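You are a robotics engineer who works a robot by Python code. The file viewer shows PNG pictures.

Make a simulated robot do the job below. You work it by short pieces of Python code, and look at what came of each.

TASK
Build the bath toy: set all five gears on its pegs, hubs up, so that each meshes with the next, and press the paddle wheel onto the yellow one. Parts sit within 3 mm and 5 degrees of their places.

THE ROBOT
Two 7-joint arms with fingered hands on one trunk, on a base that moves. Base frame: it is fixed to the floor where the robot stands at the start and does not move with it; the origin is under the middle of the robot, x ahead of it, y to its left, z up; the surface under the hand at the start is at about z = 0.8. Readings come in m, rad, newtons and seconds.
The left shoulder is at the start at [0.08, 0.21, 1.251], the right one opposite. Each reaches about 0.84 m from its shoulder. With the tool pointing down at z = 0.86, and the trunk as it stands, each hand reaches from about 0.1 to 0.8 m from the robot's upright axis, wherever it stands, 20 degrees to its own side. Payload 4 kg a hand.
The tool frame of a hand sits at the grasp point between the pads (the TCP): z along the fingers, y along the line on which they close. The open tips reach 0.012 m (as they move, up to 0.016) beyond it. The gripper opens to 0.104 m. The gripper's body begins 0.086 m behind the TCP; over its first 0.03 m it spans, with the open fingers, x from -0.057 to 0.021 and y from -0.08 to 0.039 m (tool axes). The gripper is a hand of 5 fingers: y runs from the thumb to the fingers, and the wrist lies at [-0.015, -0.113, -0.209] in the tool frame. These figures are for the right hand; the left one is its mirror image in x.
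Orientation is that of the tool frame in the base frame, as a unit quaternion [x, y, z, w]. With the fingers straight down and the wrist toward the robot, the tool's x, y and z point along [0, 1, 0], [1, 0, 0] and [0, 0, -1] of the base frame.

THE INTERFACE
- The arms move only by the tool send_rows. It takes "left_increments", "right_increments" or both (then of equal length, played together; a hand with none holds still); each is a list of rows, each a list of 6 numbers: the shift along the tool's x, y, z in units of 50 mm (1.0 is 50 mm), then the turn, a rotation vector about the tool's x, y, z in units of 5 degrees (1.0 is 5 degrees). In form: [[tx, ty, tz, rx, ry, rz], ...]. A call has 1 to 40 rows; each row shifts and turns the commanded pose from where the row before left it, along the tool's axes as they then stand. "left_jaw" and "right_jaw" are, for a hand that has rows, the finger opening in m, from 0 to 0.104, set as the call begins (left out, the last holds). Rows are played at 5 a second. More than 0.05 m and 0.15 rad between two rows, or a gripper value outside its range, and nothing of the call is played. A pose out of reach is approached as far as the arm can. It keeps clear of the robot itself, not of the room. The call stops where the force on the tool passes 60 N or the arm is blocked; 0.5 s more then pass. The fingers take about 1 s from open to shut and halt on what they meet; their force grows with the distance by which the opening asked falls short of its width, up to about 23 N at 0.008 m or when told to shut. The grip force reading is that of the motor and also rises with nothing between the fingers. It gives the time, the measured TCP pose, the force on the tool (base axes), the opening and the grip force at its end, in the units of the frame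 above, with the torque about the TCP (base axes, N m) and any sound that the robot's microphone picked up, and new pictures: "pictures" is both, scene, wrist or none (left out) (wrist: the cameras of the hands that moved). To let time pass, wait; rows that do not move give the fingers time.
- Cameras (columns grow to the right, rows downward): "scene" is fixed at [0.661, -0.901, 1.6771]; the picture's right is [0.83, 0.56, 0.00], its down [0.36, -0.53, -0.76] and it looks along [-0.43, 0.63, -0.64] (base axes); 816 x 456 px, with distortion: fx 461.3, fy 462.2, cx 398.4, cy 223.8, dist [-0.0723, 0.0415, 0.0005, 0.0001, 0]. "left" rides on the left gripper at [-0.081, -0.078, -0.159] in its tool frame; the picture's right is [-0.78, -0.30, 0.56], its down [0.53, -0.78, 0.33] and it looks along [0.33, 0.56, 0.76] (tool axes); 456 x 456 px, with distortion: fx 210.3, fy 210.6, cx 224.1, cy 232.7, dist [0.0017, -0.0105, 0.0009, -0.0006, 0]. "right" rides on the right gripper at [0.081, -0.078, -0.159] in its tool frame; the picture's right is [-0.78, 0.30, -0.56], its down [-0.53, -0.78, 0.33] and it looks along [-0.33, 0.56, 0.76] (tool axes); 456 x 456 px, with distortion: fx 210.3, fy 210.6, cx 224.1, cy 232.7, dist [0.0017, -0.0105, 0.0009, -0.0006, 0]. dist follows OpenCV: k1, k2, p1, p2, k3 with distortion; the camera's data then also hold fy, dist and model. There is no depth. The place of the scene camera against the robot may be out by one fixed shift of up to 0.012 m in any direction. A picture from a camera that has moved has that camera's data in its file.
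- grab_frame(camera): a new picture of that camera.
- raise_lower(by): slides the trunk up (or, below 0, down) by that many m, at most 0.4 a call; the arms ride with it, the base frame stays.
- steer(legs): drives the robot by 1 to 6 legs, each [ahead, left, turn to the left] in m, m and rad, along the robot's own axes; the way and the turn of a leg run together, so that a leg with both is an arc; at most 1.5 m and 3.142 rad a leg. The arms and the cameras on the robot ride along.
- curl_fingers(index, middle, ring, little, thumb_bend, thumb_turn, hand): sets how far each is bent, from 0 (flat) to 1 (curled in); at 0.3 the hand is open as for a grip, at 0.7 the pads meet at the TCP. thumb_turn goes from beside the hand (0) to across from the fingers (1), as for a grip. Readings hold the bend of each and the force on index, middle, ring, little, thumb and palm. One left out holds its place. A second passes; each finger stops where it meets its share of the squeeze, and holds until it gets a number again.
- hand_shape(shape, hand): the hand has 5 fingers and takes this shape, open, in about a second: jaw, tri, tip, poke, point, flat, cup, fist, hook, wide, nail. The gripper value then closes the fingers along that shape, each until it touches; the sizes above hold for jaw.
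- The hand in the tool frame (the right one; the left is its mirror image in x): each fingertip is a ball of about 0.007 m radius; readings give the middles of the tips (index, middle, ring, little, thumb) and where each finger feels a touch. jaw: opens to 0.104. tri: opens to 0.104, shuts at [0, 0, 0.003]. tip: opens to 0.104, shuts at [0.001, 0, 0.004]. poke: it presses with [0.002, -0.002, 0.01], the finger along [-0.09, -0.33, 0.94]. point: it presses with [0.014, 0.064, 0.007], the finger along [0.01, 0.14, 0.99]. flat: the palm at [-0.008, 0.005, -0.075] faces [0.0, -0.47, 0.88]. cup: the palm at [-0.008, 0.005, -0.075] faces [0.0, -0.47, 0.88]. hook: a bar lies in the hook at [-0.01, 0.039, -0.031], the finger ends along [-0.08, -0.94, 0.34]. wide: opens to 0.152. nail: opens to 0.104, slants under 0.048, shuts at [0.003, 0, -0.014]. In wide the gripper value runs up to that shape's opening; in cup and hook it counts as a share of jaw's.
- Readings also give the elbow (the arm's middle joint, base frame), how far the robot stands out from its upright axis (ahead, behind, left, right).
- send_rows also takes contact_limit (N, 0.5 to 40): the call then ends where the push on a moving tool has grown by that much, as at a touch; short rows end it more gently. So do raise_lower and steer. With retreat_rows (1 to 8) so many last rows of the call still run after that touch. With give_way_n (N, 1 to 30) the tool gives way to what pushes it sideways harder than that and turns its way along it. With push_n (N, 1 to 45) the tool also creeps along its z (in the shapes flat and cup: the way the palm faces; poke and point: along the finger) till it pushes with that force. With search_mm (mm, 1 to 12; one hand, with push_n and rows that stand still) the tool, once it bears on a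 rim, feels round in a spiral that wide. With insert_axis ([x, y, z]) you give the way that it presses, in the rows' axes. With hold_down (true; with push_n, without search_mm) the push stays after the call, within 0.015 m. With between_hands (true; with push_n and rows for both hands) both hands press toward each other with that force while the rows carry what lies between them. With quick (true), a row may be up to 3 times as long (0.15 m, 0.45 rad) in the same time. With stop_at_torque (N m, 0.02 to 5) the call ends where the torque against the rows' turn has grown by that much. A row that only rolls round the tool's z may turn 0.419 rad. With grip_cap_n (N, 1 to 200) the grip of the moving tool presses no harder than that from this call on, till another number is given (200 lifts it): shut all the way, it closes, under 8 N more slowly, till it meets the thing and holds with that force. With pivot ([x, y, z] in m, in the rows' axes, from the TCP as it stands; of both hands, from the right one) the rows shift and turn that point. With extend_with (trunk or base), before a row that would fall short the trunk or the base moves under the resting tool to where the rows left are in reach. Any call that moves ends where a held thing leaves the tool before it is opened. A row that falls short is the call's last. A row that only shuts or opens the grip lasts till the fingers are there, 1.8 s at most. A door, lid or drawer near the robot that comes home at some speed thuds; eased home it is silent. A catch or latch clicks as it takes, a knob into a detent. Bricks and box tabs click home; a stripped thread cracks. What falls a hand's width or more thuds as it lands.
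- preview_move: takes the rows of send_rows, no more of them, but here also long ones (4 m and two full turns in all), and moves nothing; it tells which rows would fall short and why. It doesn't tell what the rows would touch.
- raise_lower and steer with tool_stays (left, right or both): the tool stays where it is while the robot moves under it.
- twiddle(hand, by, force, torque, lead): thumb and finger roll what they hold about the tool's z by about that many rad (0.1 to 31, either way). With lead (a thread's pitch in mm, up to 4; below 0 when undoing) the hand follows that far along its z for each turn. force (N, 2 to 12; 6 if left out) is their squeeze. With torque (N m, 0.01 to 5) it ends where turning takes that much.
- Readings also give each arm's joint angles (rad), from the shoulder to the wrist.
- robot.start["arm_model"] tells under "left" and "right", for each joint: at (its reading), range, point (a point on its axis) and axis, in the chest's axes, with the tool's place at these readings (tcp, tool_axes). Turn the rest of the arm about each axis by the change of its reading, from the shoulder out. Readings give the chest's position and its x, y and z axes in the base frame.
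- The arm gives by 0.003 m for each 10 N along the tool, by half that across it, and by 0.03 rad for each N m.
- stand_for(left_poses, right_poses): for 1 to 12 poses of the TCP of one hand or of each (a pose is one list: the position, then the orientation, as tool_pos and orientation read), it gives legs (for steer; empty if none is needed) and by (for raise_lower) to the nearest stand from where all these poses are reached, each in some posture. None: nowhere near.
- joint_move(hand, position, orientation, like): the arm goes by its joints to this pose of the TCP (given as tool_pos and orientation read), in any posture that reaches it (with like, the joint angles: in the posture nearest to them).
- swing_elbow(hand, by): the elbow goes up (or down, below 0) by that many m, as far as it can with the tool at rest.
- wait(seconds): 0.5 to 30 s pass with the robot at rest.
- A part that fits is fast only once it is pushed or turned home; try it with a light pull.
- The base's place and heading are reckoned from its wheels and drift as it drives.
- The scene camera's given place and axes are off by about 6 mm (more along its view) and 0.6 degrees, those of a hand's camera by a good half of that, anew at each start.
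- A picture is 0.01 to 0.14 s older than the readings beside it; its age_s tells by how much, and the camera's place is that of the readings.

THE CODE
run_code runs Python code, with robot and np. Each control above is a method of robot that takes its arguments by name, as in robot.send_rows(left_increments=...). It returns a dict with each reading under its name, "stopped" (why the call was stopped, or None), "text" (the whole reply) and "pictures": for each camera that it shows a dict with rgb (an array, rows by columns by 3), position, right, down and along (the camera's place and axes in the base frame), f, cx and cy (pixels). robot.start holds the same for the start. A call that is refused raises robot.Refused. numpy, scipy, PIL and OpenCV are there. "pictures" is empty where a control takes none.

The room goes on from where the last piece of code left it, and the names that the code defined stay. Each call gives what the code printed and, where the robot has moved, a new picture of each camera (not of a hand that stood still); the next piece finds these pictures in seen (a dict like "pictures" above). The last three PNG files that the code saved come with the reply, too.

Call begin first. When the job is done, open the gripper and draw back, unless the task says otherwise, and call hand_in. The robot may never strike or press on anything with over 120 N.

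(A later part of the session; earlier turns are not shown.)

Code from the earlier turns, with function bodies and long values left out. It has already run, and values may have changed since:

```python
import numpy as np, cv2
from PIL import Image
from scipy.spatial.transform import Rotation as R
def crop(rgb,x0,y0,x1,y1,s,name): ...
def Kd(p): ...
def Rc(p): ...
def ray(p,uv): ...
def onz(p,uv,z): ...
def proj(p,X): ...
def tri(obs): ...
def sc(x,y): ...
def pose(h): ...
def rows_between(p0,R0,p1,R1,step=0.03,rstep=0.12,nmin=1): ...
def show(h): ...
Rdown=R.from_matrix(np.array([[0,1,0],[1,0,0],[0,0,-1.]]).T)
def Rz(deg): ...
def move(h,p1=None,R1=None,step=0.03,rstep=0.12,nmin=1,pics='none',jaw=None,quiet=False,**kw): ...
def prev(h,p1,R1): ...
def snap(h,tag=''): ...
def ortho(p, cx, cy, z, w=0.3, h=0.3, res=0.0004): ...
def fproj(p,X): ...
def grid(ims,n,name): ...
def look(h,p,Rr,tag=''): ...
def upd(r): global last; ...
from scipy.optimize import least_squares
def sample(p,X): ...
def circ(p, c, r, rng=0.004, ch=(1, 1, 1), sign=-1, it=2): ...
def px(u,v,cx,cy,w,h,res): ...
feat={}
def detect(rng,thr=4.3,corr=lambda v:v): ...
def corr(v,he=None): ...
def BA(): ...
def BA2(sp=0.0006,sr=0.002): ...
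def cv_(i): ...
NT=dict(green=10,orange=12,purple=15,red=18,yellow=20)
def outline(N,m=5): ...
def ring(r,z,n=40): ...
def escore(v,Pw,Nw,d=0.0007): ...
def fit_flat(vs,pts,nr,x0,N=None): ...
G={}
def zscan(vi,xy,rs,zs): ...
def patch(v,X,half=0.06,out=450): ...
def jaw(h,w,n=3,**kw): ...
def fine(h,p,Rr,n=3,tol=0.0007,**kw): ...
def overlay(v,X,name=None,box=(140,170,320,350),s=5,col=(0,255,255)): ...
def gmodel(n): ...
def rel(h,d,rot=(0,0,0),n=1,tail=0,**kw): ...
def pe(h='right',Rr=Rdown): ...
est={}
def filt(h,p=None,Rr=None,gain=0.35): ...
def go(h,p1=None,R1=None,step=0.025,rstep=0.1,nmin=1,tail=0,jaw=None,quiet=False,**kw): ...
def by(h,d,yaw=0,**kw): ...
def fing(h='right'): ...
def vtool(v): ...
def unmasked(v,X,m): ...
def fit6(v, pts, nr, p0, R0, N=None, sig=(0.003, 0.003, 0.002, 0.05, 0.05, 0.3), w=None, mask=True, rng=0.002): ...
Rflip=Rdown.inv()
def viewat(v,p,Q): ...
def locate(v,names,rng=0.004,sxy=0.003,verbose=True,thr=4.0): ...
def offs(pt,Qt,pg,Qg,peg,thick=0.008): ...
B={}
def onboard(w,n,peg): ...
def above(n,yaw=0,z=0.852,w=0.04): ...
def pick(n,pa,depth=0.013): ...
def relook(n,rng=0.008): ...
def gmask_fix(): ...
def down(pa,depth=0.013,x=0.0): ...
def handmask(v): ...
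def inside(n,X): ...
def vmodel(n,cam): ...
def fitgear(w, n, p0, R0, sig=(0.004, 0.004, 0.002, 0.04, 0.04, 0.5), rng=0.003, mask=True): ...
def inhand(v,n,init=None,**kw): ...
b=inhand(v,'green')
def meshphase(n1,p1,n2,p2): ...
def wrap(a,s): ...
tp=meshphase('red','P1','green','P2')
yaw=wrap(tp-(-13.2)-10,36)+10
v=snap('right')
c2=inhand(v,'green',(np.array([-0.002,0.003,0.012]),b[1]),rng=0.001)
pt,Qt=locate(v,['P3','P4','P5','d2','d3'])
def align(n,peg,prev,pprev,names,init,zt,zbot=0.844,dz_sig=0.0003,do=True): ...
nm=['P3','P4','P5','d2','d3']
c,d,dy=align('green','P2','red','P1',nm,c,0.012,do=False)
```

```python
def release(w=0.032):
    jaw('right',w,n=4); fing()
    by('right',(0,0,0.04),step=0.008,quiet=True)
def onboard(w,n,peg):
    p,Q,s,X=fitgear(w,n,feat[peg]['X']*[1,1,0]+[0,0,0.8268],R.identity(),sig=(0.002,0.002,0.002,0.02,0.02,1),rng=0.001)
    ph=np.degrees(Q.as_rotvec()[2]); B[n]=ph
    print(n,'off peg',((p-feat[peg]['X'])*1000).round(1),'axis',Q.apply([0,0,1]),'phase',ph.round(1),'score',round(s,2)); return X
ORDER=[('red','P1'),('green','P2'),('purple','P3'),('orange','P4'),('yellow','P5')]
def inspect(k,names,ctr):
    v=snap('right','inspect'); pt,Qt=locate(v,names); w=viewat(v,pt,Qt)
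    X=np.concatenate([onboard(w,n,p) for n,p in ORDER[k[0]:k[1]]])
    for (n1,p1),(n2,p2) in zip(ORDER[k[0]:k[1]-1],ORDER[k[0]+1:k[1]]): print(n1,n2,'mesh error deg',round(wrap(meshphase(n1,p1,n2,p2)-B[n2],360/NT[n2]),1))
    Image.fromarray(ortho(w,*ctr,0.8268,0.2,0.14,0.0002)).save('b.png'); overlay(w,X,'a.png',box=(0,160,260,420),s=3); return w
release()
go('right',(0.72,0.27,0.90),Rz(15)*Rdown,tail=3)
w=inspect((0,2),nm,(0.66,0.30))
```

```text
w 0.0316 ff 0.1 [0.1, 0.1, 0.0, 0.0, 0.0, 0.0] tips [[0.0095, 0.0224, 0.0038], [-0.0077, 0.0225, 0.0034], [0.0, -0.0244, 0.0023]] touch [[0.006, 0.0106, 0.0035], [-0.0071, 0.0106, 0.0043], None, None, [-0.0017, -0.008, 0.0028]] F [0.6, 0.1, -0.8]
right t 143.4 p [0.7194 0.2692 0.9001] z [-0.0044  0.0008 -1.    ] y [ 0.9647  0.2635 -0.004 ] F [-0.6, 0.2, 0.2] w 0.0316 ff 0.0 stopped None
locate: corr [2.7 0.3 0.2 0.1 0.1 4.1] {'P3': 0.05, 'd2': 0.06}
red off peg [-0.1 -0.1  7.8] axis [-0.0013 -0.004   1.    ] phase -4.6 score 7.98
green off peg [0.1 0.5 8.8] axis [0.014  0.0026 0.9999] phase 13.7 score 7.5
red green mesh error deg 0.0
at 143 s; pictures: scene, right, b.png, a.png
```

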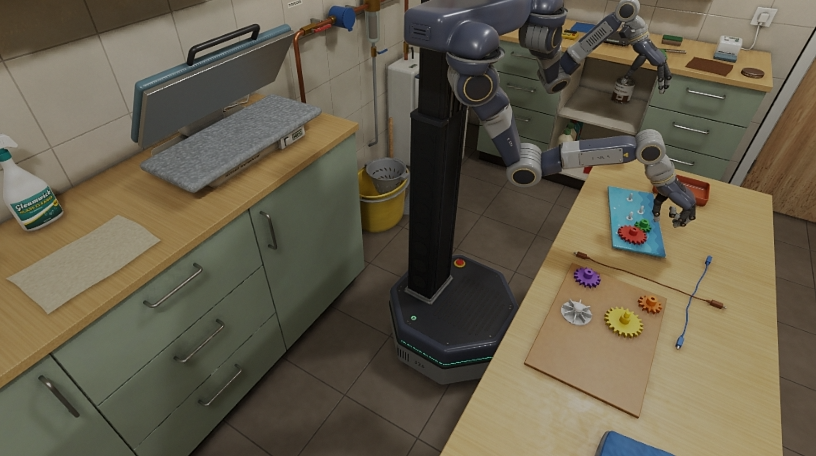

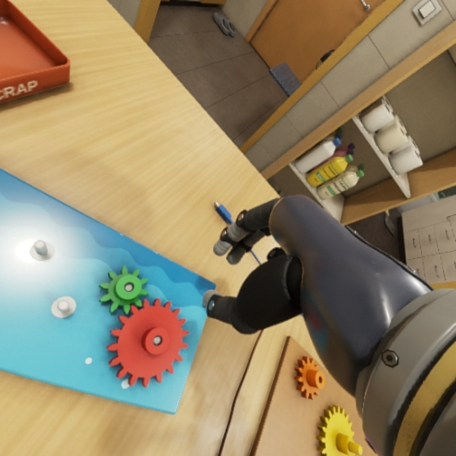

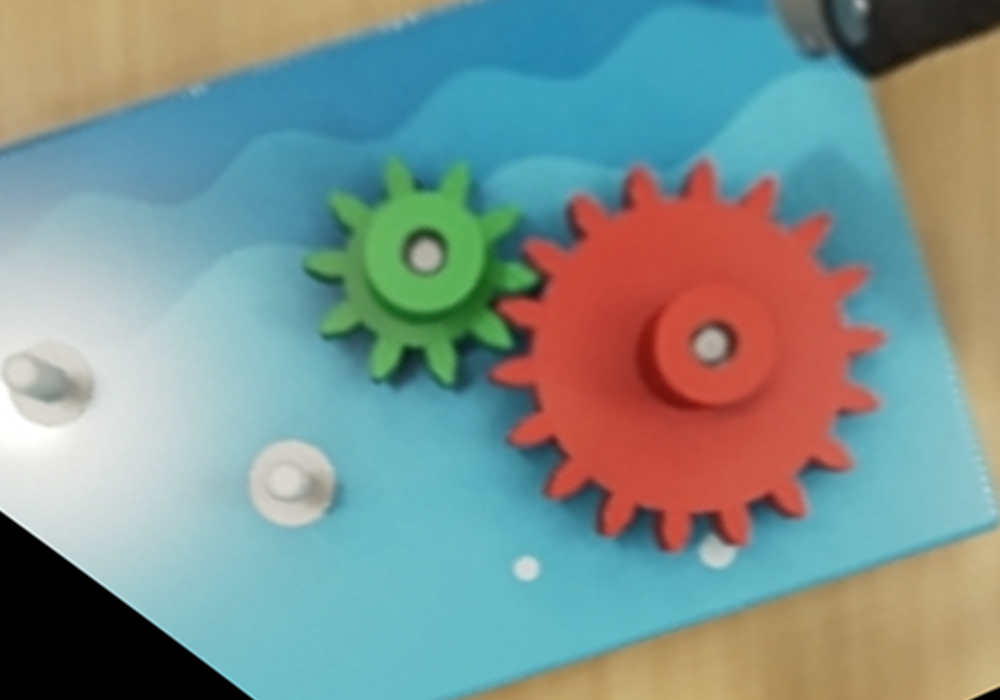

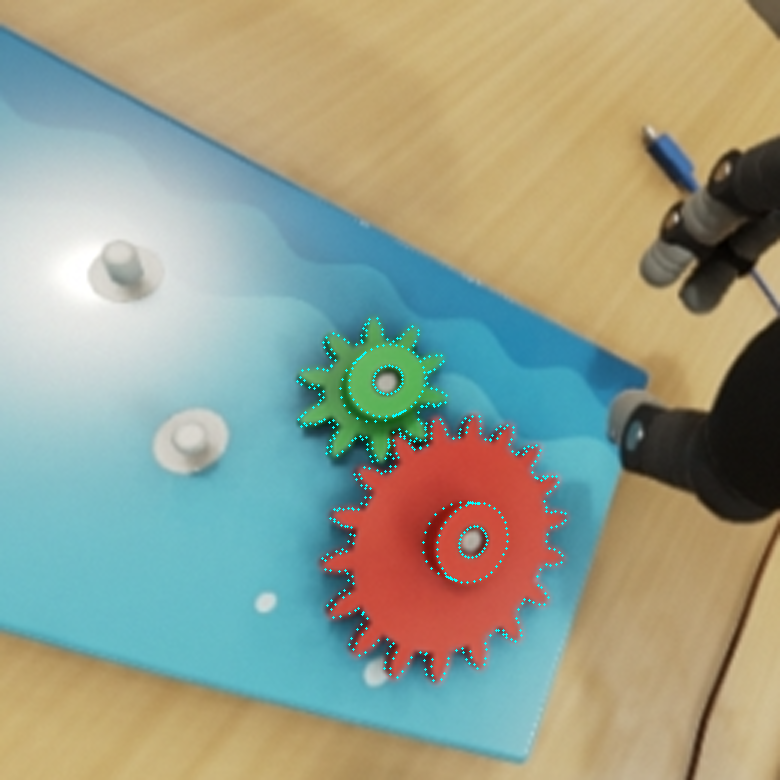

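```python
Image.fromarray(ortho(cv_(14),0.63,0.42,0.817,0.26,0.22,0.00025)).save('b.png')
tp=meshphase('green','P2','purple','P3'); print(tp, wrap(tp-G['purple'][3]-17,24)+17)
def above(n,yaw=0,z=0.852,w=0.04):
    g=G[n]/1000; Rr=Rz(yaw)*Rdown; xy=g[:2]-Rr.apply([0.0005,0.0015,0])[:2]
    go('right',(*xy,0.90),Rr,jaw=w,quiet=True)
    go('right',(*xy,z),Rr,step=0.015,tail=3)
    return relook(n,0.003)
pa,Qa=above('purple',0)
```

```text
21.12493765304896 5.025353482108962
right t 148.6 p [0.5984 0.0323 0.849 ] z [-0.0042  0.0042 -1.    ] y [ 1.      0.     -0.0042] F [-0.1, 0.7, 0.2] w 0.0386 ff 0.1 stopped None
purple in tool [-0.7  1.4 30.4] expected [ 0.4  1.1 30.2] score 7.57
[599.6953  31.7349 818.5879  16.272 ]
at 149 s; pictures: scene, right, b.png, a.png
```

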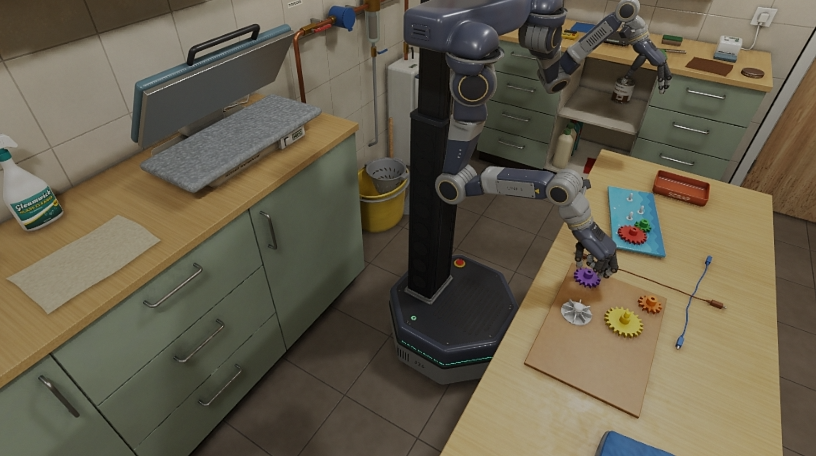

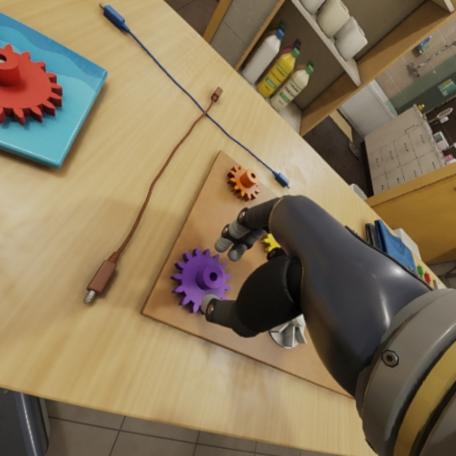

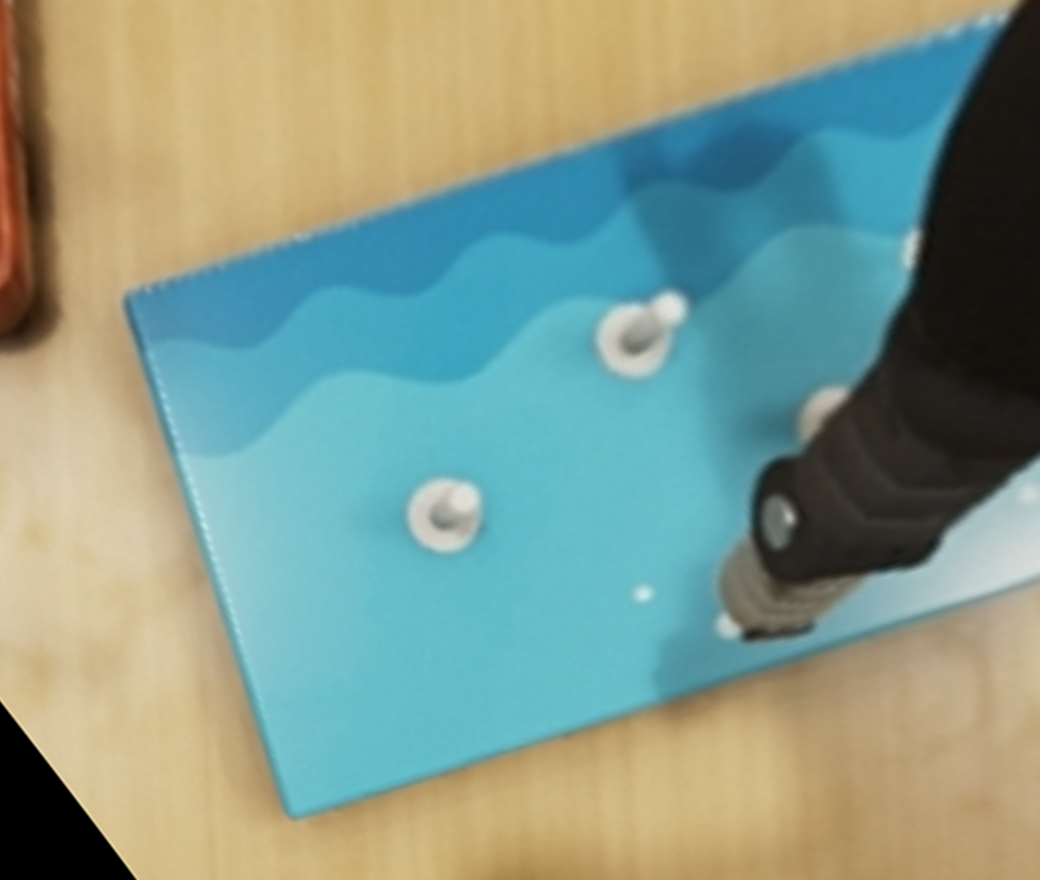

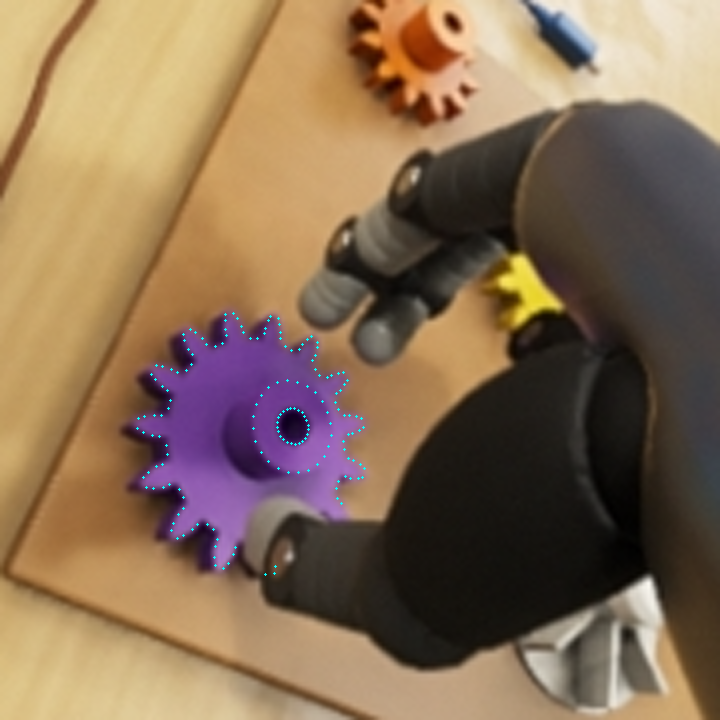

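```python
by('right',(0,0,0),yaw=-10,tail=3,quiet=True)
pa,Qa=relook('purple',0.002)
def pick(n,pa,x=0.0008,depth=0.013):
    down(pa,depth,x)
    for w_ in (0.022,0.018,0.0145,0.0112):
        jaw('right',w_,n=3,grip_cap_n=200)
        if w_<0.02: fing()
    v0=snap('right',n+' grasped'); a=inhand(v0,n)
    by('right',(0,0,0.035),step=0.008,tail=2); fing()
    v=snap('right',n+' lifted'); b=inhand(v,n,a[:2])
    grid([a[2],b[2]],2,'a.png'); return a,b
a,b=pick('purple',pa)
```

```text
purple in tool [-1.1  0.7 31.6] expected [-0.4  1.3 31.8] score 7.26
[598.9042  31.202  819.0091  16.3246]
right t 152.5 p [0.5969 0.0302 0.8324] z [ 0.0013 -0.0015 -1.    ] y [ 0.9849 -0.1733  0.0015] F [0.2, 0.0, 0.8] w 0.0386 ff 0.0 stopped None
w 0.0188 ff 3.8 [2.4, 0.5, 0.1, 0.1, 2.7, 0.0] tips [[0.0088, 0.0148, 0.0039], [-0.01, 0.0153, 0.0034], [-0.0008, -0.016, 0.002]] touch [[0.007, 0.01, 0.0049], [-0.0058, 0.0087, 0.0032], None, None, [0.001, -0.0101, 0.0016]] F [0.4, 0.4, -0.8]
w 0.0172 ff 5.8 [4.3, 1.5, 0.1, 0.0, 5.5, 0.1] tips [[0.0088, 0.0148, 0.0039], [-0.0093, 0.0141, 0.0026], [0.0009, -0.0156, 0.0017]] touch [[0.0071, 0.0099, 0.0043], [-0.0058, 0.0094, 0.0034], None, None, [0.0009, -0.01, 0.0022]] F [-0.3, 0.3, 0.0]
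w 0.0155 ff 9.4 [6.4, 3.4, 0.0, 0.0, 8.7, 0.0] tips [[0.009, 0.0144, 0.0034], [-0.0093, 0.0124, 0.0031], [0.0002, -0.015, 0.0022]] touch [[0.0069, 0.0101, 0.0037], [-0.0062, 0.0097, 0.0031], None, None, [0.0016, -0.0103, 0.0019]] F [-0.1, -0.1, 0.5]
purple in tool [ 2.11  1.4  11.53] axis [-0.0045  0.0253 -0.9997] phase -0.2 score 6.99
right t 159.3 p [0.5978 0.0298 0.8684] z [ 0.0013 -0.0015 -1.    ] y [ 0.9849 -0.1733  0.0015] F [0.0, -0.5, -0.6] w 0.0147 ff 9.2 stopped None
w 0.0147 ff 9.2 [5.8, 2.5, 0.1, 0.0, 7.5, 0.0] tips [[0.0081, 0.0142, 0.0045], [-0.0089, 0.0149, 0.0032], [0.0014, -0.0152, 0.0035]] touch [[0.0064, 0.0103, 0.0046], [-0.0062, 0.0085, 0.0031], None, None, [0.0023, -0.0106, 0.0027]] F [0.0, -0.5, -0.6]
purple in tool [ 1.77  1.84 12.41] axis [ 0.0019  0.0219 -0.9998] phase 0.3 score 7.03
at 159 s; pictures: scene, right, a.png
```

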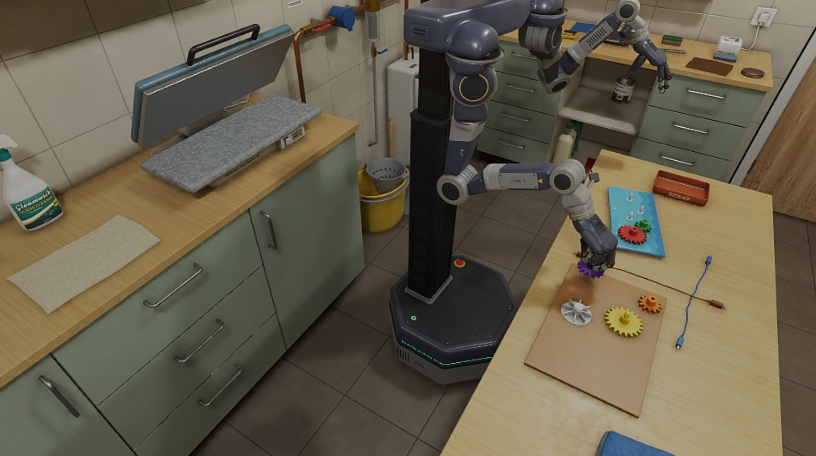

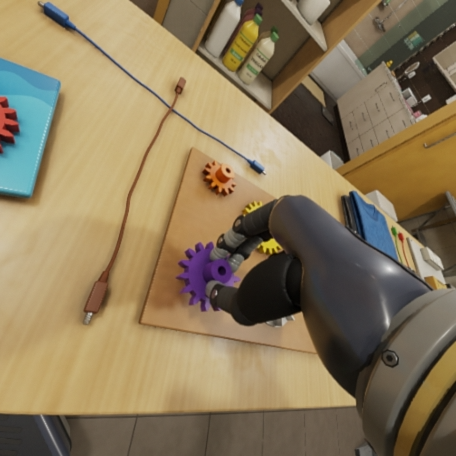

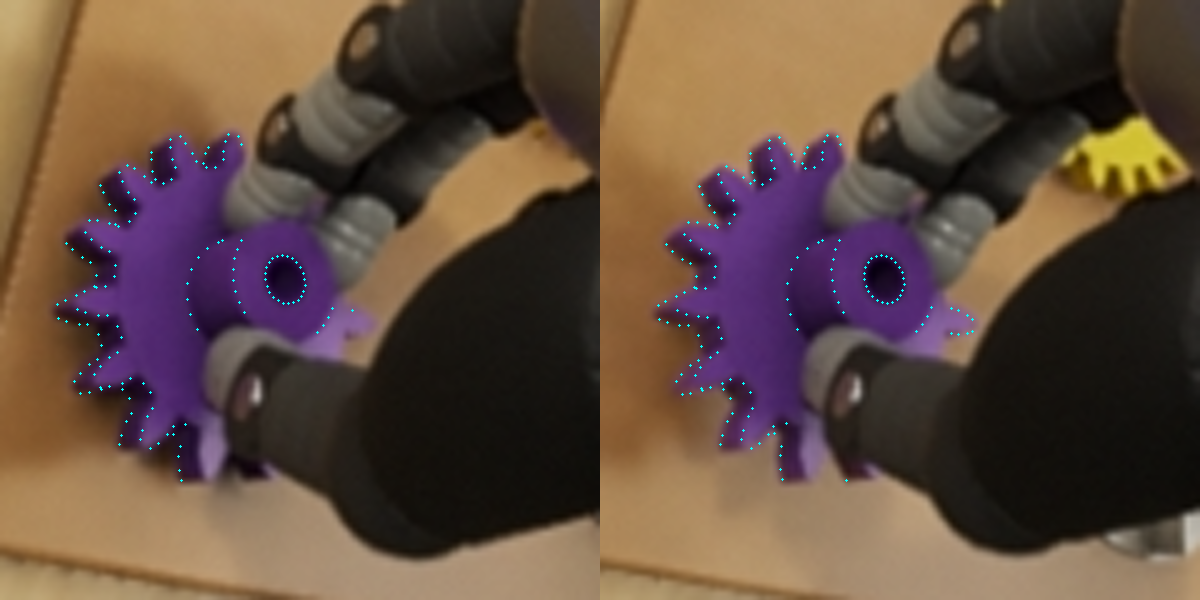

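```python
feat['d4']=dict(X=np.array([0.5916,0.3891,0.817]),r=0.0022,sign=-1,ch=(1,0,0),views=[],obs={})
cs=[circ(cv_(i),feat['d4']['X'],0.0022,0.003,(1,0,0),-1) for i in (4,14,15,16)]; print([(c_[0],round(c_[1],1)) for c_ in cs])
feat['d4']['X']=np.mean([c_[0] for c_ in cs if c_[1]>3],0)
EDG={'far':[np.array([0.6656,0.5189]),np.array([0.7364,0.2999])],'left':[np.array([0.5349,0.4774]),np.array([0.6656,0.5189])]}
def edgepts(w,e,n=10):
    a,b=EDG[e]; t=(b-a)/np.linalg.norm(b-a); nrm=np.array([-t[1],t[0]]); 
    if nrm@(a-np.array([0.64,0.36]))<0: nrm=-nrm
    m=handmask(w); out=[]; s=np.arange(-0.005,0.00501,0.0001)
    for f in np.linspace(0.08,0.92,n):
        c0=a+(b-a)*f; prof=0; okk=True
        for k in (-0.003,-0.0015,0,0.0015,0.003):
            X=np.c_[c0+t*k+s[:,None]*nrm,np.full(len(s),0.817)]; col,ok=sample(w,X); okk&=ok.all()&unmasked(w,X,m).all(); prof=prof+(col[:,2]-col[:,0])/5
        hi,lo=prof[:15].mean(),prof[-15:].mean()
        if not okk or hi<25 or lo>-35: continue
        k=np.where(prof>(hi+lo)/2)[0].max(); out.append(np.r_[c0+s[k]*nrm,0.817])
    return np.array(out).reshape(-1,3),nrm
for e,vi in [('far',(1,3,4,5,14,15,16,17)),('left',(4,15,16))]:
    a_,b_=EDG[e]; allp=[]
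    for i in vi:
        X,nrm=edgepts(cv_(i),e); print(e,i,(((X[:,:2]-a_)@nrm)*1000).round(1)); allp+=list(X[:,:2])
    allp=np.array(allp); L=np.linalg.norm(b_-a_); pf=np.polyfit((allp-a_)@(b_-a_)/L**2,(allp-a_)@nrm,1)
    EDG[e]=[a_+nrm*pf[1],b_+nrm*(pf[0]+pf[1])]
def locate(v,names,rng=0.005,sxy=0.003,verbose=True,thr=4.0,edges=('far','left')):
    p0,R0=v['tcp'],v['R']; w=viewat(v,p0+[0.0015,0,0],R0); obs=[]; m=handmask(w)
    for n in names:
        f=feat[n]; c,s,ok=circ(w,f['X'],f['r'],rng,f['ch'],f['sign'])
        if ok and s>thr and unmasked(w,c,m)[0]: obs.append((n,fproj(w,c)[0]))
    eo=[]
    for e in edges:
        X,nrm=edgepts(w,e)
        if e=='left' and (w['position'][:2]-EDG[e][0])@nrm>-0.003: continue
        if len(X): eo.append((e,nrm,fproj(w,X)))
    def res(x):
        w=viewat(v,p0+x[:3],R.from_rotvec(x[3:])*R0)
        return np.concatenate([(fproj(w,feat[n]['X'])[0]-uv)/0.2 for n,uv in obs]+[((onz(w,uv,0.817)[:,:2]-EDG[e][0])@nrm)/0.0007 for e,nrm,uv in eo]+[x/np.array([sxy,sxy,0.0008,0.003,0.003,0.01])])
    o=least_squares(res,np.zeros(6),x_scale=0.001,loss='soft_l1'); x=o.x
    if verbose: print('locate: corr',(x*1000).round(1),{n:(np.linalg.norm(o.fun[2*k:2*k+2])*0.2).round(2).item() for k,(n,_) in enumerate(obs)},'edges',(o.fun[2*len(obs):-6]*0.7).round(1))
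    return p0+x[:3],R.from_rotvec(x[3:])*R0
def carry(n,peg,prev,pprev,b,mid):
    s=360/NT[n]; yaw=wrap(meshphase(prev,pprev,n,peg)-np.degrees((Rflip.inv()*b[1]).as_rotvec()[2])-mid,s)+mid; print('yaw',yaw)
    Rr=Rz(yaw)*Rdown; xy=feat[peg]['X'][:2]-Rr.apply(b[0])[:2]-[0.0015,0]
    by('right',(0,0,0.91-est['right'][0][2]),quiet=True)
    go('right',(*xy,0.91),Rr,quiet=True); go('right',(*xy,0.876),step=0.015,tail=3)
carry('purple','P3','green','P2',b,17)
nm=['P4','P5','d3','d4']
c,d,dy=align('purple','P3','green','P2',nm,b,0.0126)
c,d,dy=align('purple','P3','green','P2',nm,c,0.0126,do=False); fing()
```

```text
[(array([0.5911, 0.3893, 0.817 ]), np.float64(4.3)), (array([0.5916, 0.3891, 0.817 ]), np.float64(5.4)), (array([0.5914, 0.3895, 0.817 ]), np.float64(4.9)), (array([0.5912, 0.3893, 0.817 ]), np.float64(3.3))]
far 1 [ 0.3  0.1  0.  -0.2 -0.2 -0.4 -0.6]
far 3 [ 0.8  0.7  0.8  0.8  0.7  0.4  0.1 -0.2 -0.3 -0.4]
far 4 [ 0.6  0.5  0.2  0.5 -0.  -0.1 -0.5 -0.5]
far 5 [ 1.   0.9  0.9  0.8  1.   0.9  0.6  0.4 -0.  -0.2]
far 14 [0.7 0.7 0.5 0.6 0.6 0.5 0.4 0.4 0.3 0.1]
far 15 [ 1.3  0.9  0.6  0.2  0.4 -0.1]
far 16 [ 0.3  0.3  0.1  0.1 -0.  -0.1 -0.1 -0.3 -0.3 -0.2]
far 17 [-0.3 -0.2 -0.4 -0.4 -0.3 -0.5 -0.6 -0.8 -0.7 -0.7]
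left 4 [0.1 0.3 0.4 0.6 0.7 0.5 0.5 0.4 0.4 0.4]
left 15 [0.5 0.6 0.6 0.7 1.  1. ]
left 16 [0.3 0.3 0.3 0.2 0.2 0.1 0.1 0.  0.1 0. ]
yaw 20.78944557242174
right t 164.7 p [0.6298 0.3392 0.8757] z [ 0.0011  0.0016 -1.    ] y [0.9365 0.3506 0.0016] F [0.8, -0.6, 1.1] w 0.0156 ff 9.1 stopped None
purple in tool [ 1.91  1.74 12.63] axis [ 0.0039  0.0451 -0.999 ] phase -1.1 score 7.76
locate: corr [ 2.3  1.3  0.8  0.8 -0.2  4.3] {'P4': 0.48, 'P5': 0.08, 'd3': 0.09, 'd4': 0.05} edges [-0.   0.   0.1  0.1  0.1  0.1  0.2  0.1  0.  -0.1 -0.1 -0.1 -0.2 -0.1 -0.2 -0.1]
peg - hole (mm) [ 0.76 -0.7 ] bottom z 0.8559 axis [0.0395 0.0172 0.9991]
phase error 1.5
right t 166.1 p [0.6298 0.3396 0.8637] z [-0.0022 -0.0033 -1.    ] y [ 0.9271  0.3749 -0.0033] F [-0.1, 0.6, -0.2] w 0.0155 ff 8.5 stopped None
purple in tool [ 1.94  1.62 12.66] axis [ 0.0162  0.0452 -0.9988] phase -2.7 score 7.52
locate: corr [2.4 0.4 0.7 0.6 0.6 2.5] {'P4': 0.42, 'd3': 0.07, 'd4': 0.07} edges [ 0.1  0.2  0.2  0.2  0.2  0.1  0.2  0.1  0.  -0.  -0.1 -0.2 -0.2 -0.2 -0.2 -0.3]
peg - hole (mm) [ 0.98 -0.07] bottom z 0.8438 axis [0.0385 0.0347 0.9987]
phase error 1.7
w 0.0155 ff 8.5 [6.4, 1.7, 0.0, 0.1, 7.2, 0.1] tips [[0.0081, 0.0142, 0.0045], [-0.0079, 0.0135, 0.0031], [0.0011, -0.0143, 0.0022]] touch [[0.007, 0.01, 0.0046], [-0.0058, 0.0085, 0.0034], None, None, [0.0037, -0.0105, 0.0036]] F [-0.1, 0.6, -0.2]
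at 166 s; pictures: scene, right, a.png
```

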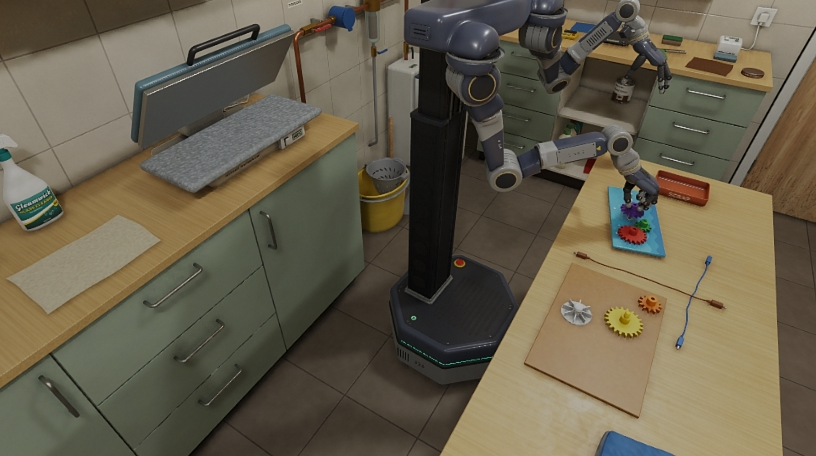

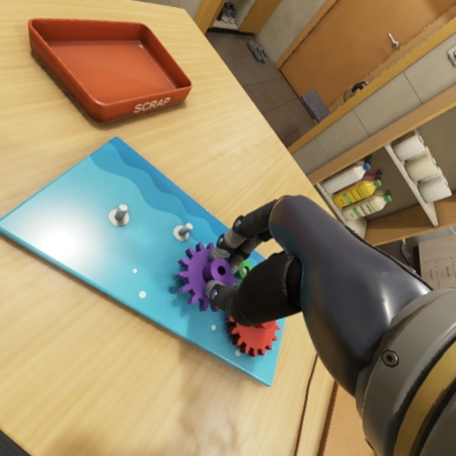

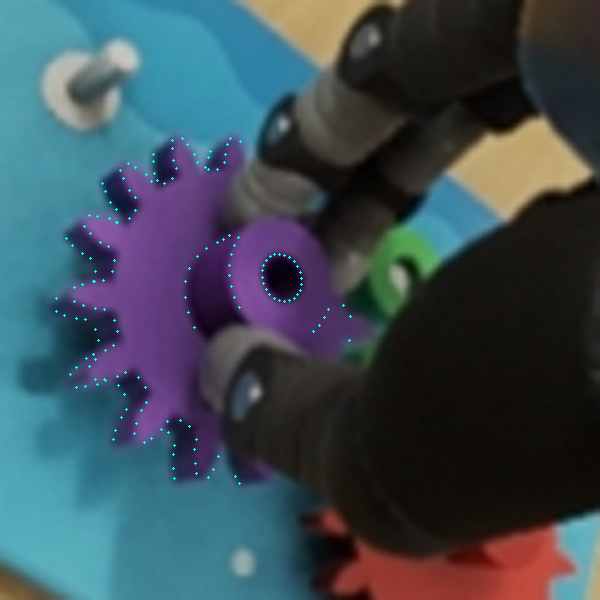

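```python
def align(n,peg,prev,pprev,names,init,zt,zbot=0.844,dz_sig=0.0003,do=True,tilt=0.7):
    v=snap('right'); p0=np.array(init[0]); p0[2]=zt
    c=inhand(v,n,(p0,init[1]),sig=(0.004,0.004,dz_sig,0.02,0.02,0.5),rng=0.001)
    pt,Qt=locate(v,names); d=offs(pt,Qt,c[0],c[1],peg)
    ph=np.degrees((Qt*c[1]).as_rotvec()[2]); dy=wrap(meshphase(prev,pprev,n,peg)-ph,360/NT[n]); print('phase error',round(dy,1))
    Image.fromarray(c[2]).save('a.png')
    if do:
        ax=(Qt*c[1]).apply([0,0,1]); dR=Rz(dy)*R.from_rotvec(np.cross(ax,[0,0,1])*tilt)
        o=Qt.apply(c[0]+c[1].apply([0,0,-0.008])); dd=o-dR.apply(o)
        p0,R0=est['right']
        go('right',p0+dd+[d[0],d[1],zbot-(feat[peg]['X'][2]-d[2])],dR*R0,step=0.004,tail=3,contact_limit=4)
    return c,d,dy
c,d,dy=align('purple','P3','green','P2',nm,c,0.0126)
c,d,dy=align('purple','P3','green','P2',nm,c,0.0126,do=False)
if np.linalg.norm(d[:2])<0.0015 and abs(dy)<2.5:
    by('right',(d[0],d[1],0),yaw=dy,tail=1,quiet=True)
    r=by('right',(0,0,-0.028),step=0.0015,contact_limit=3.5); fing()
    c,d,dy=align('purple','P3','green','P2',nm,c,0.0124,do=False)
```

```text
purple in tool [ 1.91  1.63 12.67] axis [ 0.0181  0.0454 -0.9988] phase -2.7 score 7.67
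locate: corr [2.4 0.4 0.7 0.6 0.6 2.5] {'P4': 0.42, 'd3': 0.07, 'd4': 0.07} edges [ 0.1  0.2  0.2  0.2  0.2  0.1  0.2  0.1  0.  -0.  -0.1 -0.2 -0.2 -0.2 -0.2 -0.3]
peg - hole (mm) [ 0.95 -0.04] bottom z 0.8438 axis [0.0381 0.0365 0.9986]
phase error 1.7
right t 167.1 p [0.6311 0.3397 0.864 ] z [ 0.0247  0.0269 -0.9993] y [0.9137 0.4051 0.0335] F [0.5, 0.5, -0.4] w 0.0155 ff 8.5 stopped None
purple in tool [ 1.92  1.59 12.66] axis [ 0.0185  0.0485 -0.9987] phase -2.8 score 7.6
locate: corr [ 1.9 -0.3  0.7  0.2  0.7  0.8] {'P4': 0.38, 'P5': 0.16, 'd3': 0.12, 'd4': 0.01} edges [ 0.5  0.4  0.3  0.3  0.1  0.1  0.1  0.1  0.  -0.1 -0.2 -0.2 -0.2 -0.1 -0.1 -0.2]
peg - hole (mm) [-0.36  0.02] bottom z 0.8441 axis [0.0129 0.0095 0.9999]
phase error -0.0
right t 171.9 p [0.6325 0.3401 0.8396] z [ 0.0247  0.0269 -0.9993] y [0.9137 0.4051 0.0335] F [0.1, -0.4, -0.1] w 0.015 ff 10.1 stopped stopped in row 19 (right hand): the force on the tool changed by as much as was asked; the commanded pose now lies on the row's line, as far along as the tool got
w 0.015 ff 10.1 [6.6, 1.9, 0.0, 0.1, 8.6, 0.0] tips [[0.0089, 0.0148, 0.0044], [-0.0082, 0.0132, 0.0038], [0.0004, -0.0148, 0.003]] touch [[0.0071, 0.0092, 0.0036], [-0.0059, 0.0081, 0.0031], None, None, [0.0024, -0.01, 0.0027]] F [0.1, -0.4, -0.1]
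purple in tool [ 1.59  1.03 12.37] axis [ 0.0107  0.0495 -0.9987] phase -2.8 score 7.44
locate: corr [ 0.8 -0.3  0.5  0.1  0.6 -0.9] {'P4': 0.24, 'P5': 0.25, 'd3': 0.1, 'd4': 0.06} edges [ 0.6  0.4  0.3  0.3  0.2 -0.1 -0.1 -0.  -0.1 -0.2 -0.2 -0.1 -0.1 -0.2 -0.1 -0.3]
peg - hole (mm) [-0.18  0.1 ] bottom z 0.8199 axis [0.0169 0.0028 0.9999]
phase error 0.0
at 172 s; pictures: scene, right, a.png
```

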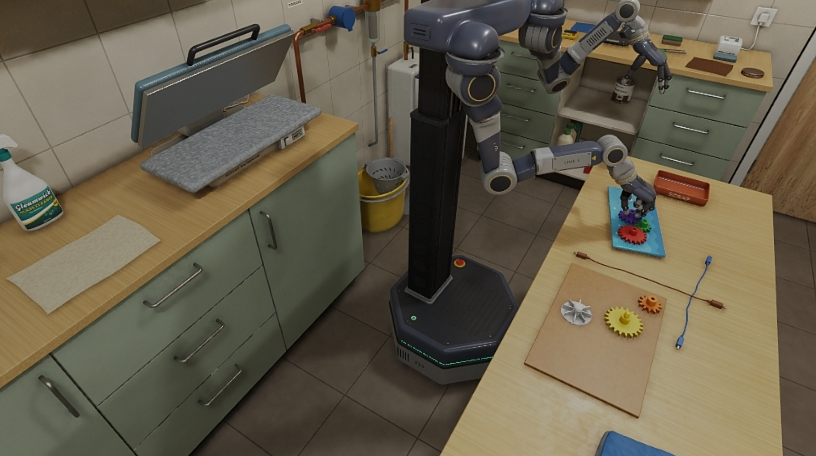

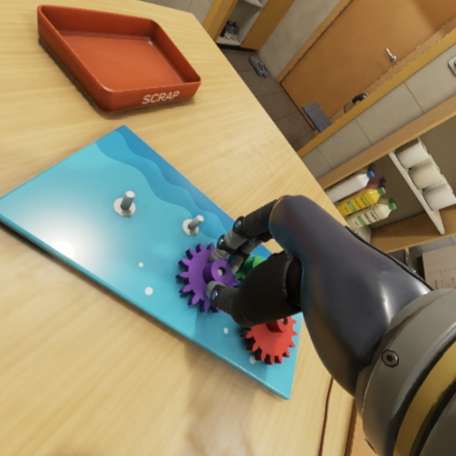

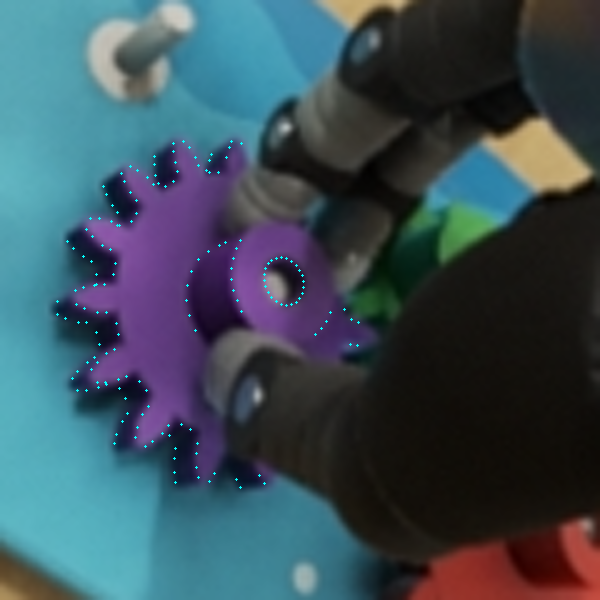

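```python
release(0.03)
go('right',(0.69,0.32,0.905),Rz(25)*Rdown,tail=3)
w=inspect((0,3),nm+['d2'],(0.655,0.32))
print(meshphase('purple','P3','orange','P4'),G['orange'])
```

```text
w 0.0314 ff 0.1 [0.0, 0.0, 0.0, 0.0, 0.1, 0.0] tips [[0.009, 0.0223, 0.0043], [-0.0087, 0.0223, 0.0042], [-0.0002, -0.0239, 0.0027]] touch [[0.0071, 0.0092, 0.0036], [-0.0059, 0.0081, 0.0031], None, None, [0.0024, -0.01, 0.0027]] F [-0.6, -0.5, -1.0]
right t 176.5 p [0.6868 0.3193 0.9069] z [-0.0034  0.0021 -1.    ] y [ 0.9051  0.4252 -0.0021] F [0.2, -0.5, 0.0] w 0.0314 ff 0.1 stopped None
locate: corr [ 2.3  0.7 -0.4  0.4  0.2  3.2] {'P4': 0.13, 'd3': 0.15, 'd4': 0.25, 'd2': 0.07} edges [ 0.2  0.3  0.3  0.2  0.2  0.1  0.  -0.   0.1  0.  -0.2 -0.2 -0.3 -0.3]
red off peg [ 0.1 -0.4  7.6] axis [-0.0059 -0.0083  0.9999] phase -4.6 score 7.4
green off peg [0.4 0.2 8.2] axis [ 0.0006 -0.0061  1.    ] phase 13.7 score 7.25
purple off peg [ 1.2 -0.1  5. ] axis [-0.009   0.0038  1.    ] phase -3.1 score 8.1
red green mesh error deg -0.1
green purple mesh error deg 0.2
20.549705594681 [756.3902  30.112  818.875    6.1615]
at 177 s; pictures: scene, right, b.png, a.png
```

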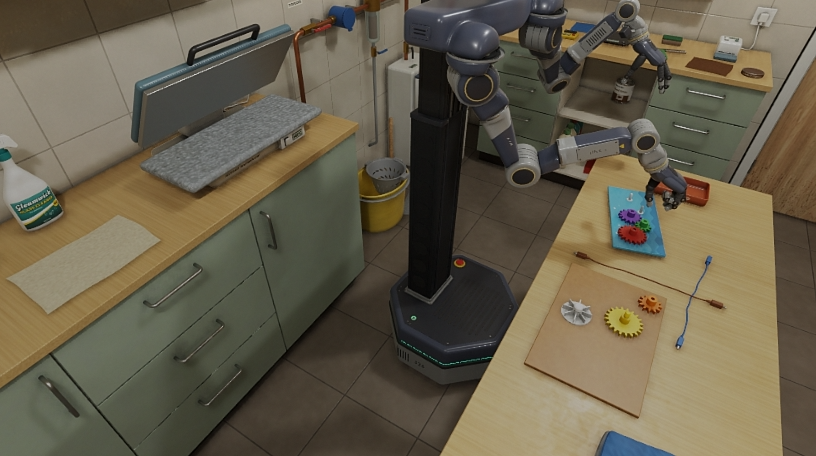

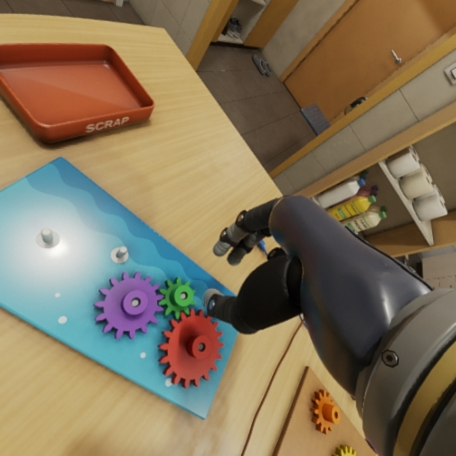

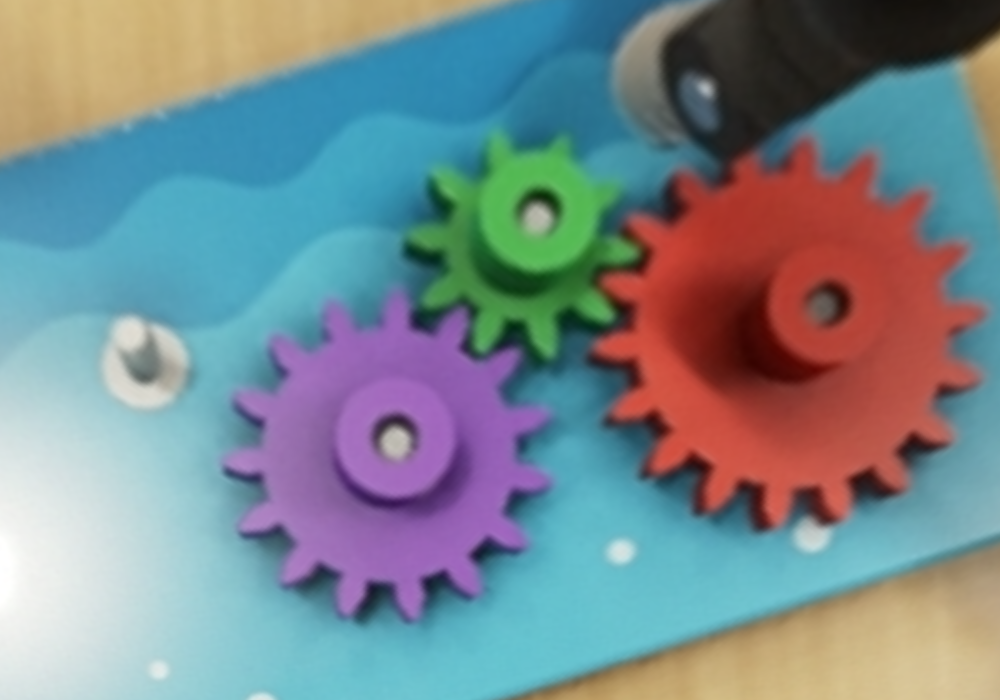

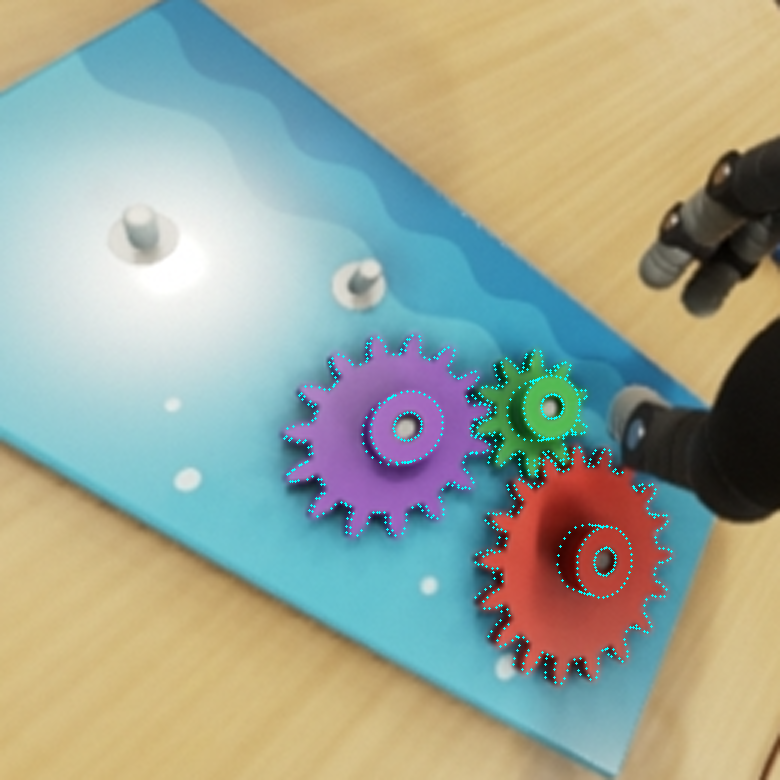

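```python
pa,Qa=above('orange',0)
assert np.linalg.norm(pa[:2])<0.005
a,b=pick('orange',pa,x=-0.0002)
```

```text
right t 181.0 p [0.7545 0.0305 0.8539] z [ 0.  0. -1.] y [1. 0. 0.] F [-0.3, -1.2, -1.3] w 0.0402 ff 0.1 stopped None
orange in tool [-1.9  1.4 34.9] expected [-0.4  1.9 35.1] score 7.33
[755.8501  28.5962 819.0167   6.1763]
right t 183.5 p [0.7557 0.0269 0.8304] z [ 0.  0. -1.] y [1. 0. 0.] F [0.0, -0.3, -0.4] w 0.0402 ff 0.0 stopped None
w 0.0159 ff 0.7 [0.4, 1.1, 0.1, 0.1, 1.2, 0.0] tips [[0.0092, 0.0124, 0.0042], [-0.0091, 0.0143, 0.0045], [-0.0001, -0.0177, 0.0026]] touch [[0.0045, 0.0068, 0.0044], [-0.0076, 0.009, 0.0049], None, None, [-0.0009, -0.0108, 0.003]] F [1.0, 0.9, -0.1]
w 0.0161 ff 4.2 [0.8, 1.4, 0.0, 0.0, 1.6, 0.0] tips [[0.0078, 0.0121, 0.0044], [-0.0088, 0.0125, 0.004], [-0.0001, -0.0177, 0.0026]] touch [[0.0052, 0.0074, 0.0039], [-0.0069, 0.0082, 0.0043], None, None, [-0.0008, -0.0115, 0.0026]] F [0.6, -0.6, 1.0]
w 0.015 ff 10.9 [3.8, 5.3, 0.0, 0.1, 9.2, 0.0] tips [[0.0096, 0.0104, 0.0045], [-0.0082, 0.0127, 0.0028], [0.0009, -0.016, 0.0032]] touch [[0.006, 0.008, 0.0041], [-0.0076, 0.0075, 0.0035], None, None, [-0.0001, -0.0121, 0.0028]] F [-0.1, 0.1, 0.9]
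orange in tool [-0.98 -0.71  9.42] axis [-0.0033  0.0269 -0.9996] phase 8.0 score 7.2
right t 190.3 p [0.756  0.0284 0.8657] z [ 0.  0. -1.] y [1. 0. 0.] F [-0.1, 0.3, -0.6] w 0.0147 ff 10.0 stopped None
w 0.0147 ff 10.0 [3.5, 5.6, 0.0, 0.0, 9.2, 0.1] tips [[0.0096, 0.0104, 0.0045], [-0.0082, 0.0127, 0.0028], [0.0009, -0.016, 0.0032]] touch [[0.0067, 0.0075, 0.0038], [-0.0078, 0.0086, 0.0023], None, None, [-0.0001, -0.0119, 0.0027]] F [-0.1, 0.3, -0.6]
orange in tool [-1.12 -0.51  9.57] axis [-0.016   0.0082 -0.9998] phase 9.4 score 6.97
at 190 s; pictures: scene, right, a.png
```

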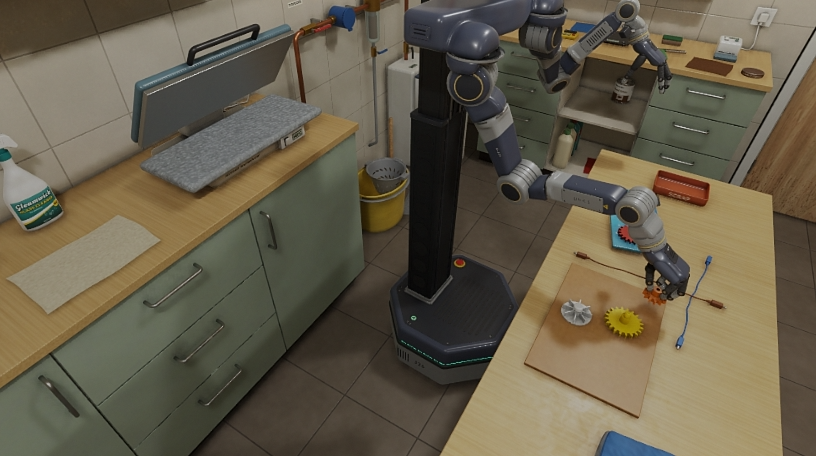

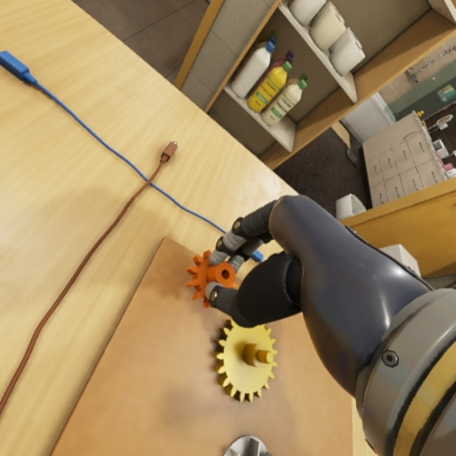

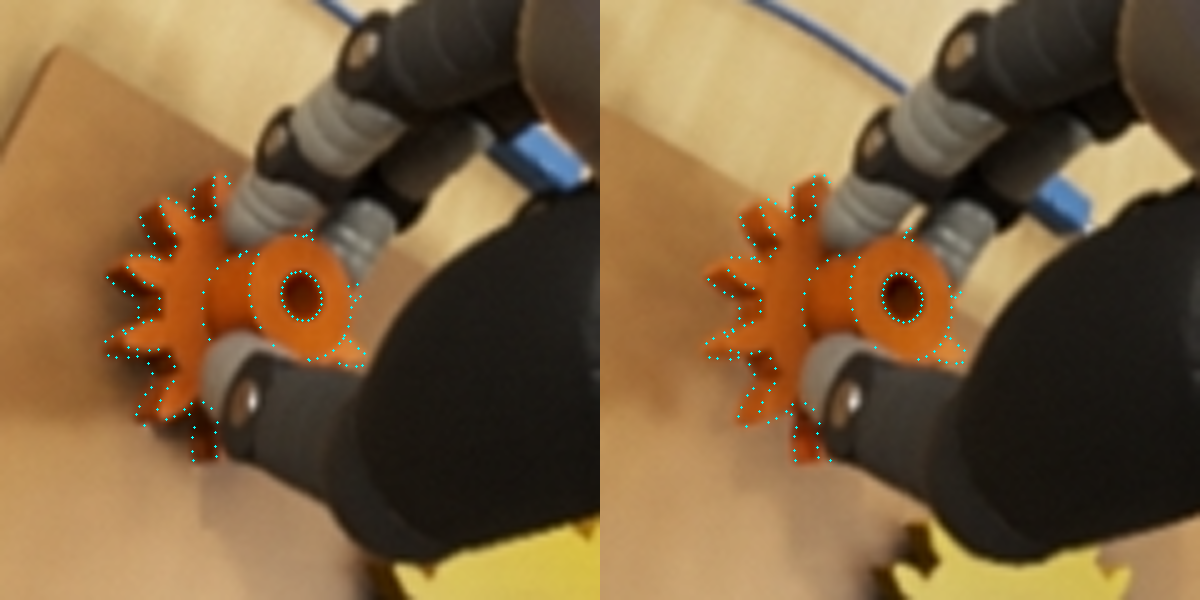

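```python
carry('orange','P4','purple','P3',b,10)
nm=['P5','d3','d4']
c,d,dy=align('orange','P4','purple','P3',nm,b,0.0116)
c,d,dy=align('orange','P4','purple','P3',nm,c,0.0116,do=False); fing()
```

```text
yaw 11.170371083011347
right t 196.7 p [0.653  0.3919 0.8762] z [ 0.0003 -0.0028 -1.    ] y [ 0.9807  0.1957 -0.0003] F [-0.2, 0.0, -0.2] w 0.0132 ff 8.4 stopped None
orange in tool [-2.7   0.13 11.54] axis [ 0.045   0.0207 -0.9988] phase 9.8 score 8.2
locate: corr [ 1.4  0.6  0.3 -0.3  0.5 -0.4] {'P5': 0.18, 'd3': 0.07, 'd4': 0.04} edges [ 0.3 -0.   0.1  0.   0.   0.1  0.2  0.3  0.  -0.2 -0.3]
peg - hole (mm) [-0.64  2.55] bottom z 0.857 axis [0.0117 0.0513 0.9986]
phase error -0.6
right t 198.2 p [0.651  0.3928 0.8632] z [ 0.0096  0.0336 -0.9994] y [0.9825 0.1856 0.0157] F [0.0, 0.0, -0.6] w 0.014 ff 7.5 stopped None
orange in tool [-2.45  0.07 11.5 ] axis [ 0.0157  0.0184 -0.9997] phase 9.2 score 8.08
locate: corr [ 1.8  1.2  0.9 -0.1  0.7  1. ] {'P5': 0.13, 'd3': 0.13, 'd4': 0.03} edges [ 0.2  0.1  0.  -0.   0.1 -0.   0.2  0.1 -0.1 -0.2 -0.3]
peg - hole (mm) [ 0.98 -0.16] bottom z 0.8445 axis [ 0.0063 -0.0145  0.9999]
phase error 0.6
w 0.014 ff 7.5 [2.0, 5.2, 0.0, 0.0, 7.0, 0.0] tips [[0.0087, 0.011, 0.0037], [-0.0089, 0.0132, 0.0026], [0.0006, -0.017, 0.0035]] touch [[0.0064, 0.0054, 0.0043], [-0.0077, 0.0084, 0.0026], None, None, [-0.0013, -0.0109, 0.0026]] F [0.0, 0.0, -0.6]
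at 198 s; pictures: scene, right, a.png
```

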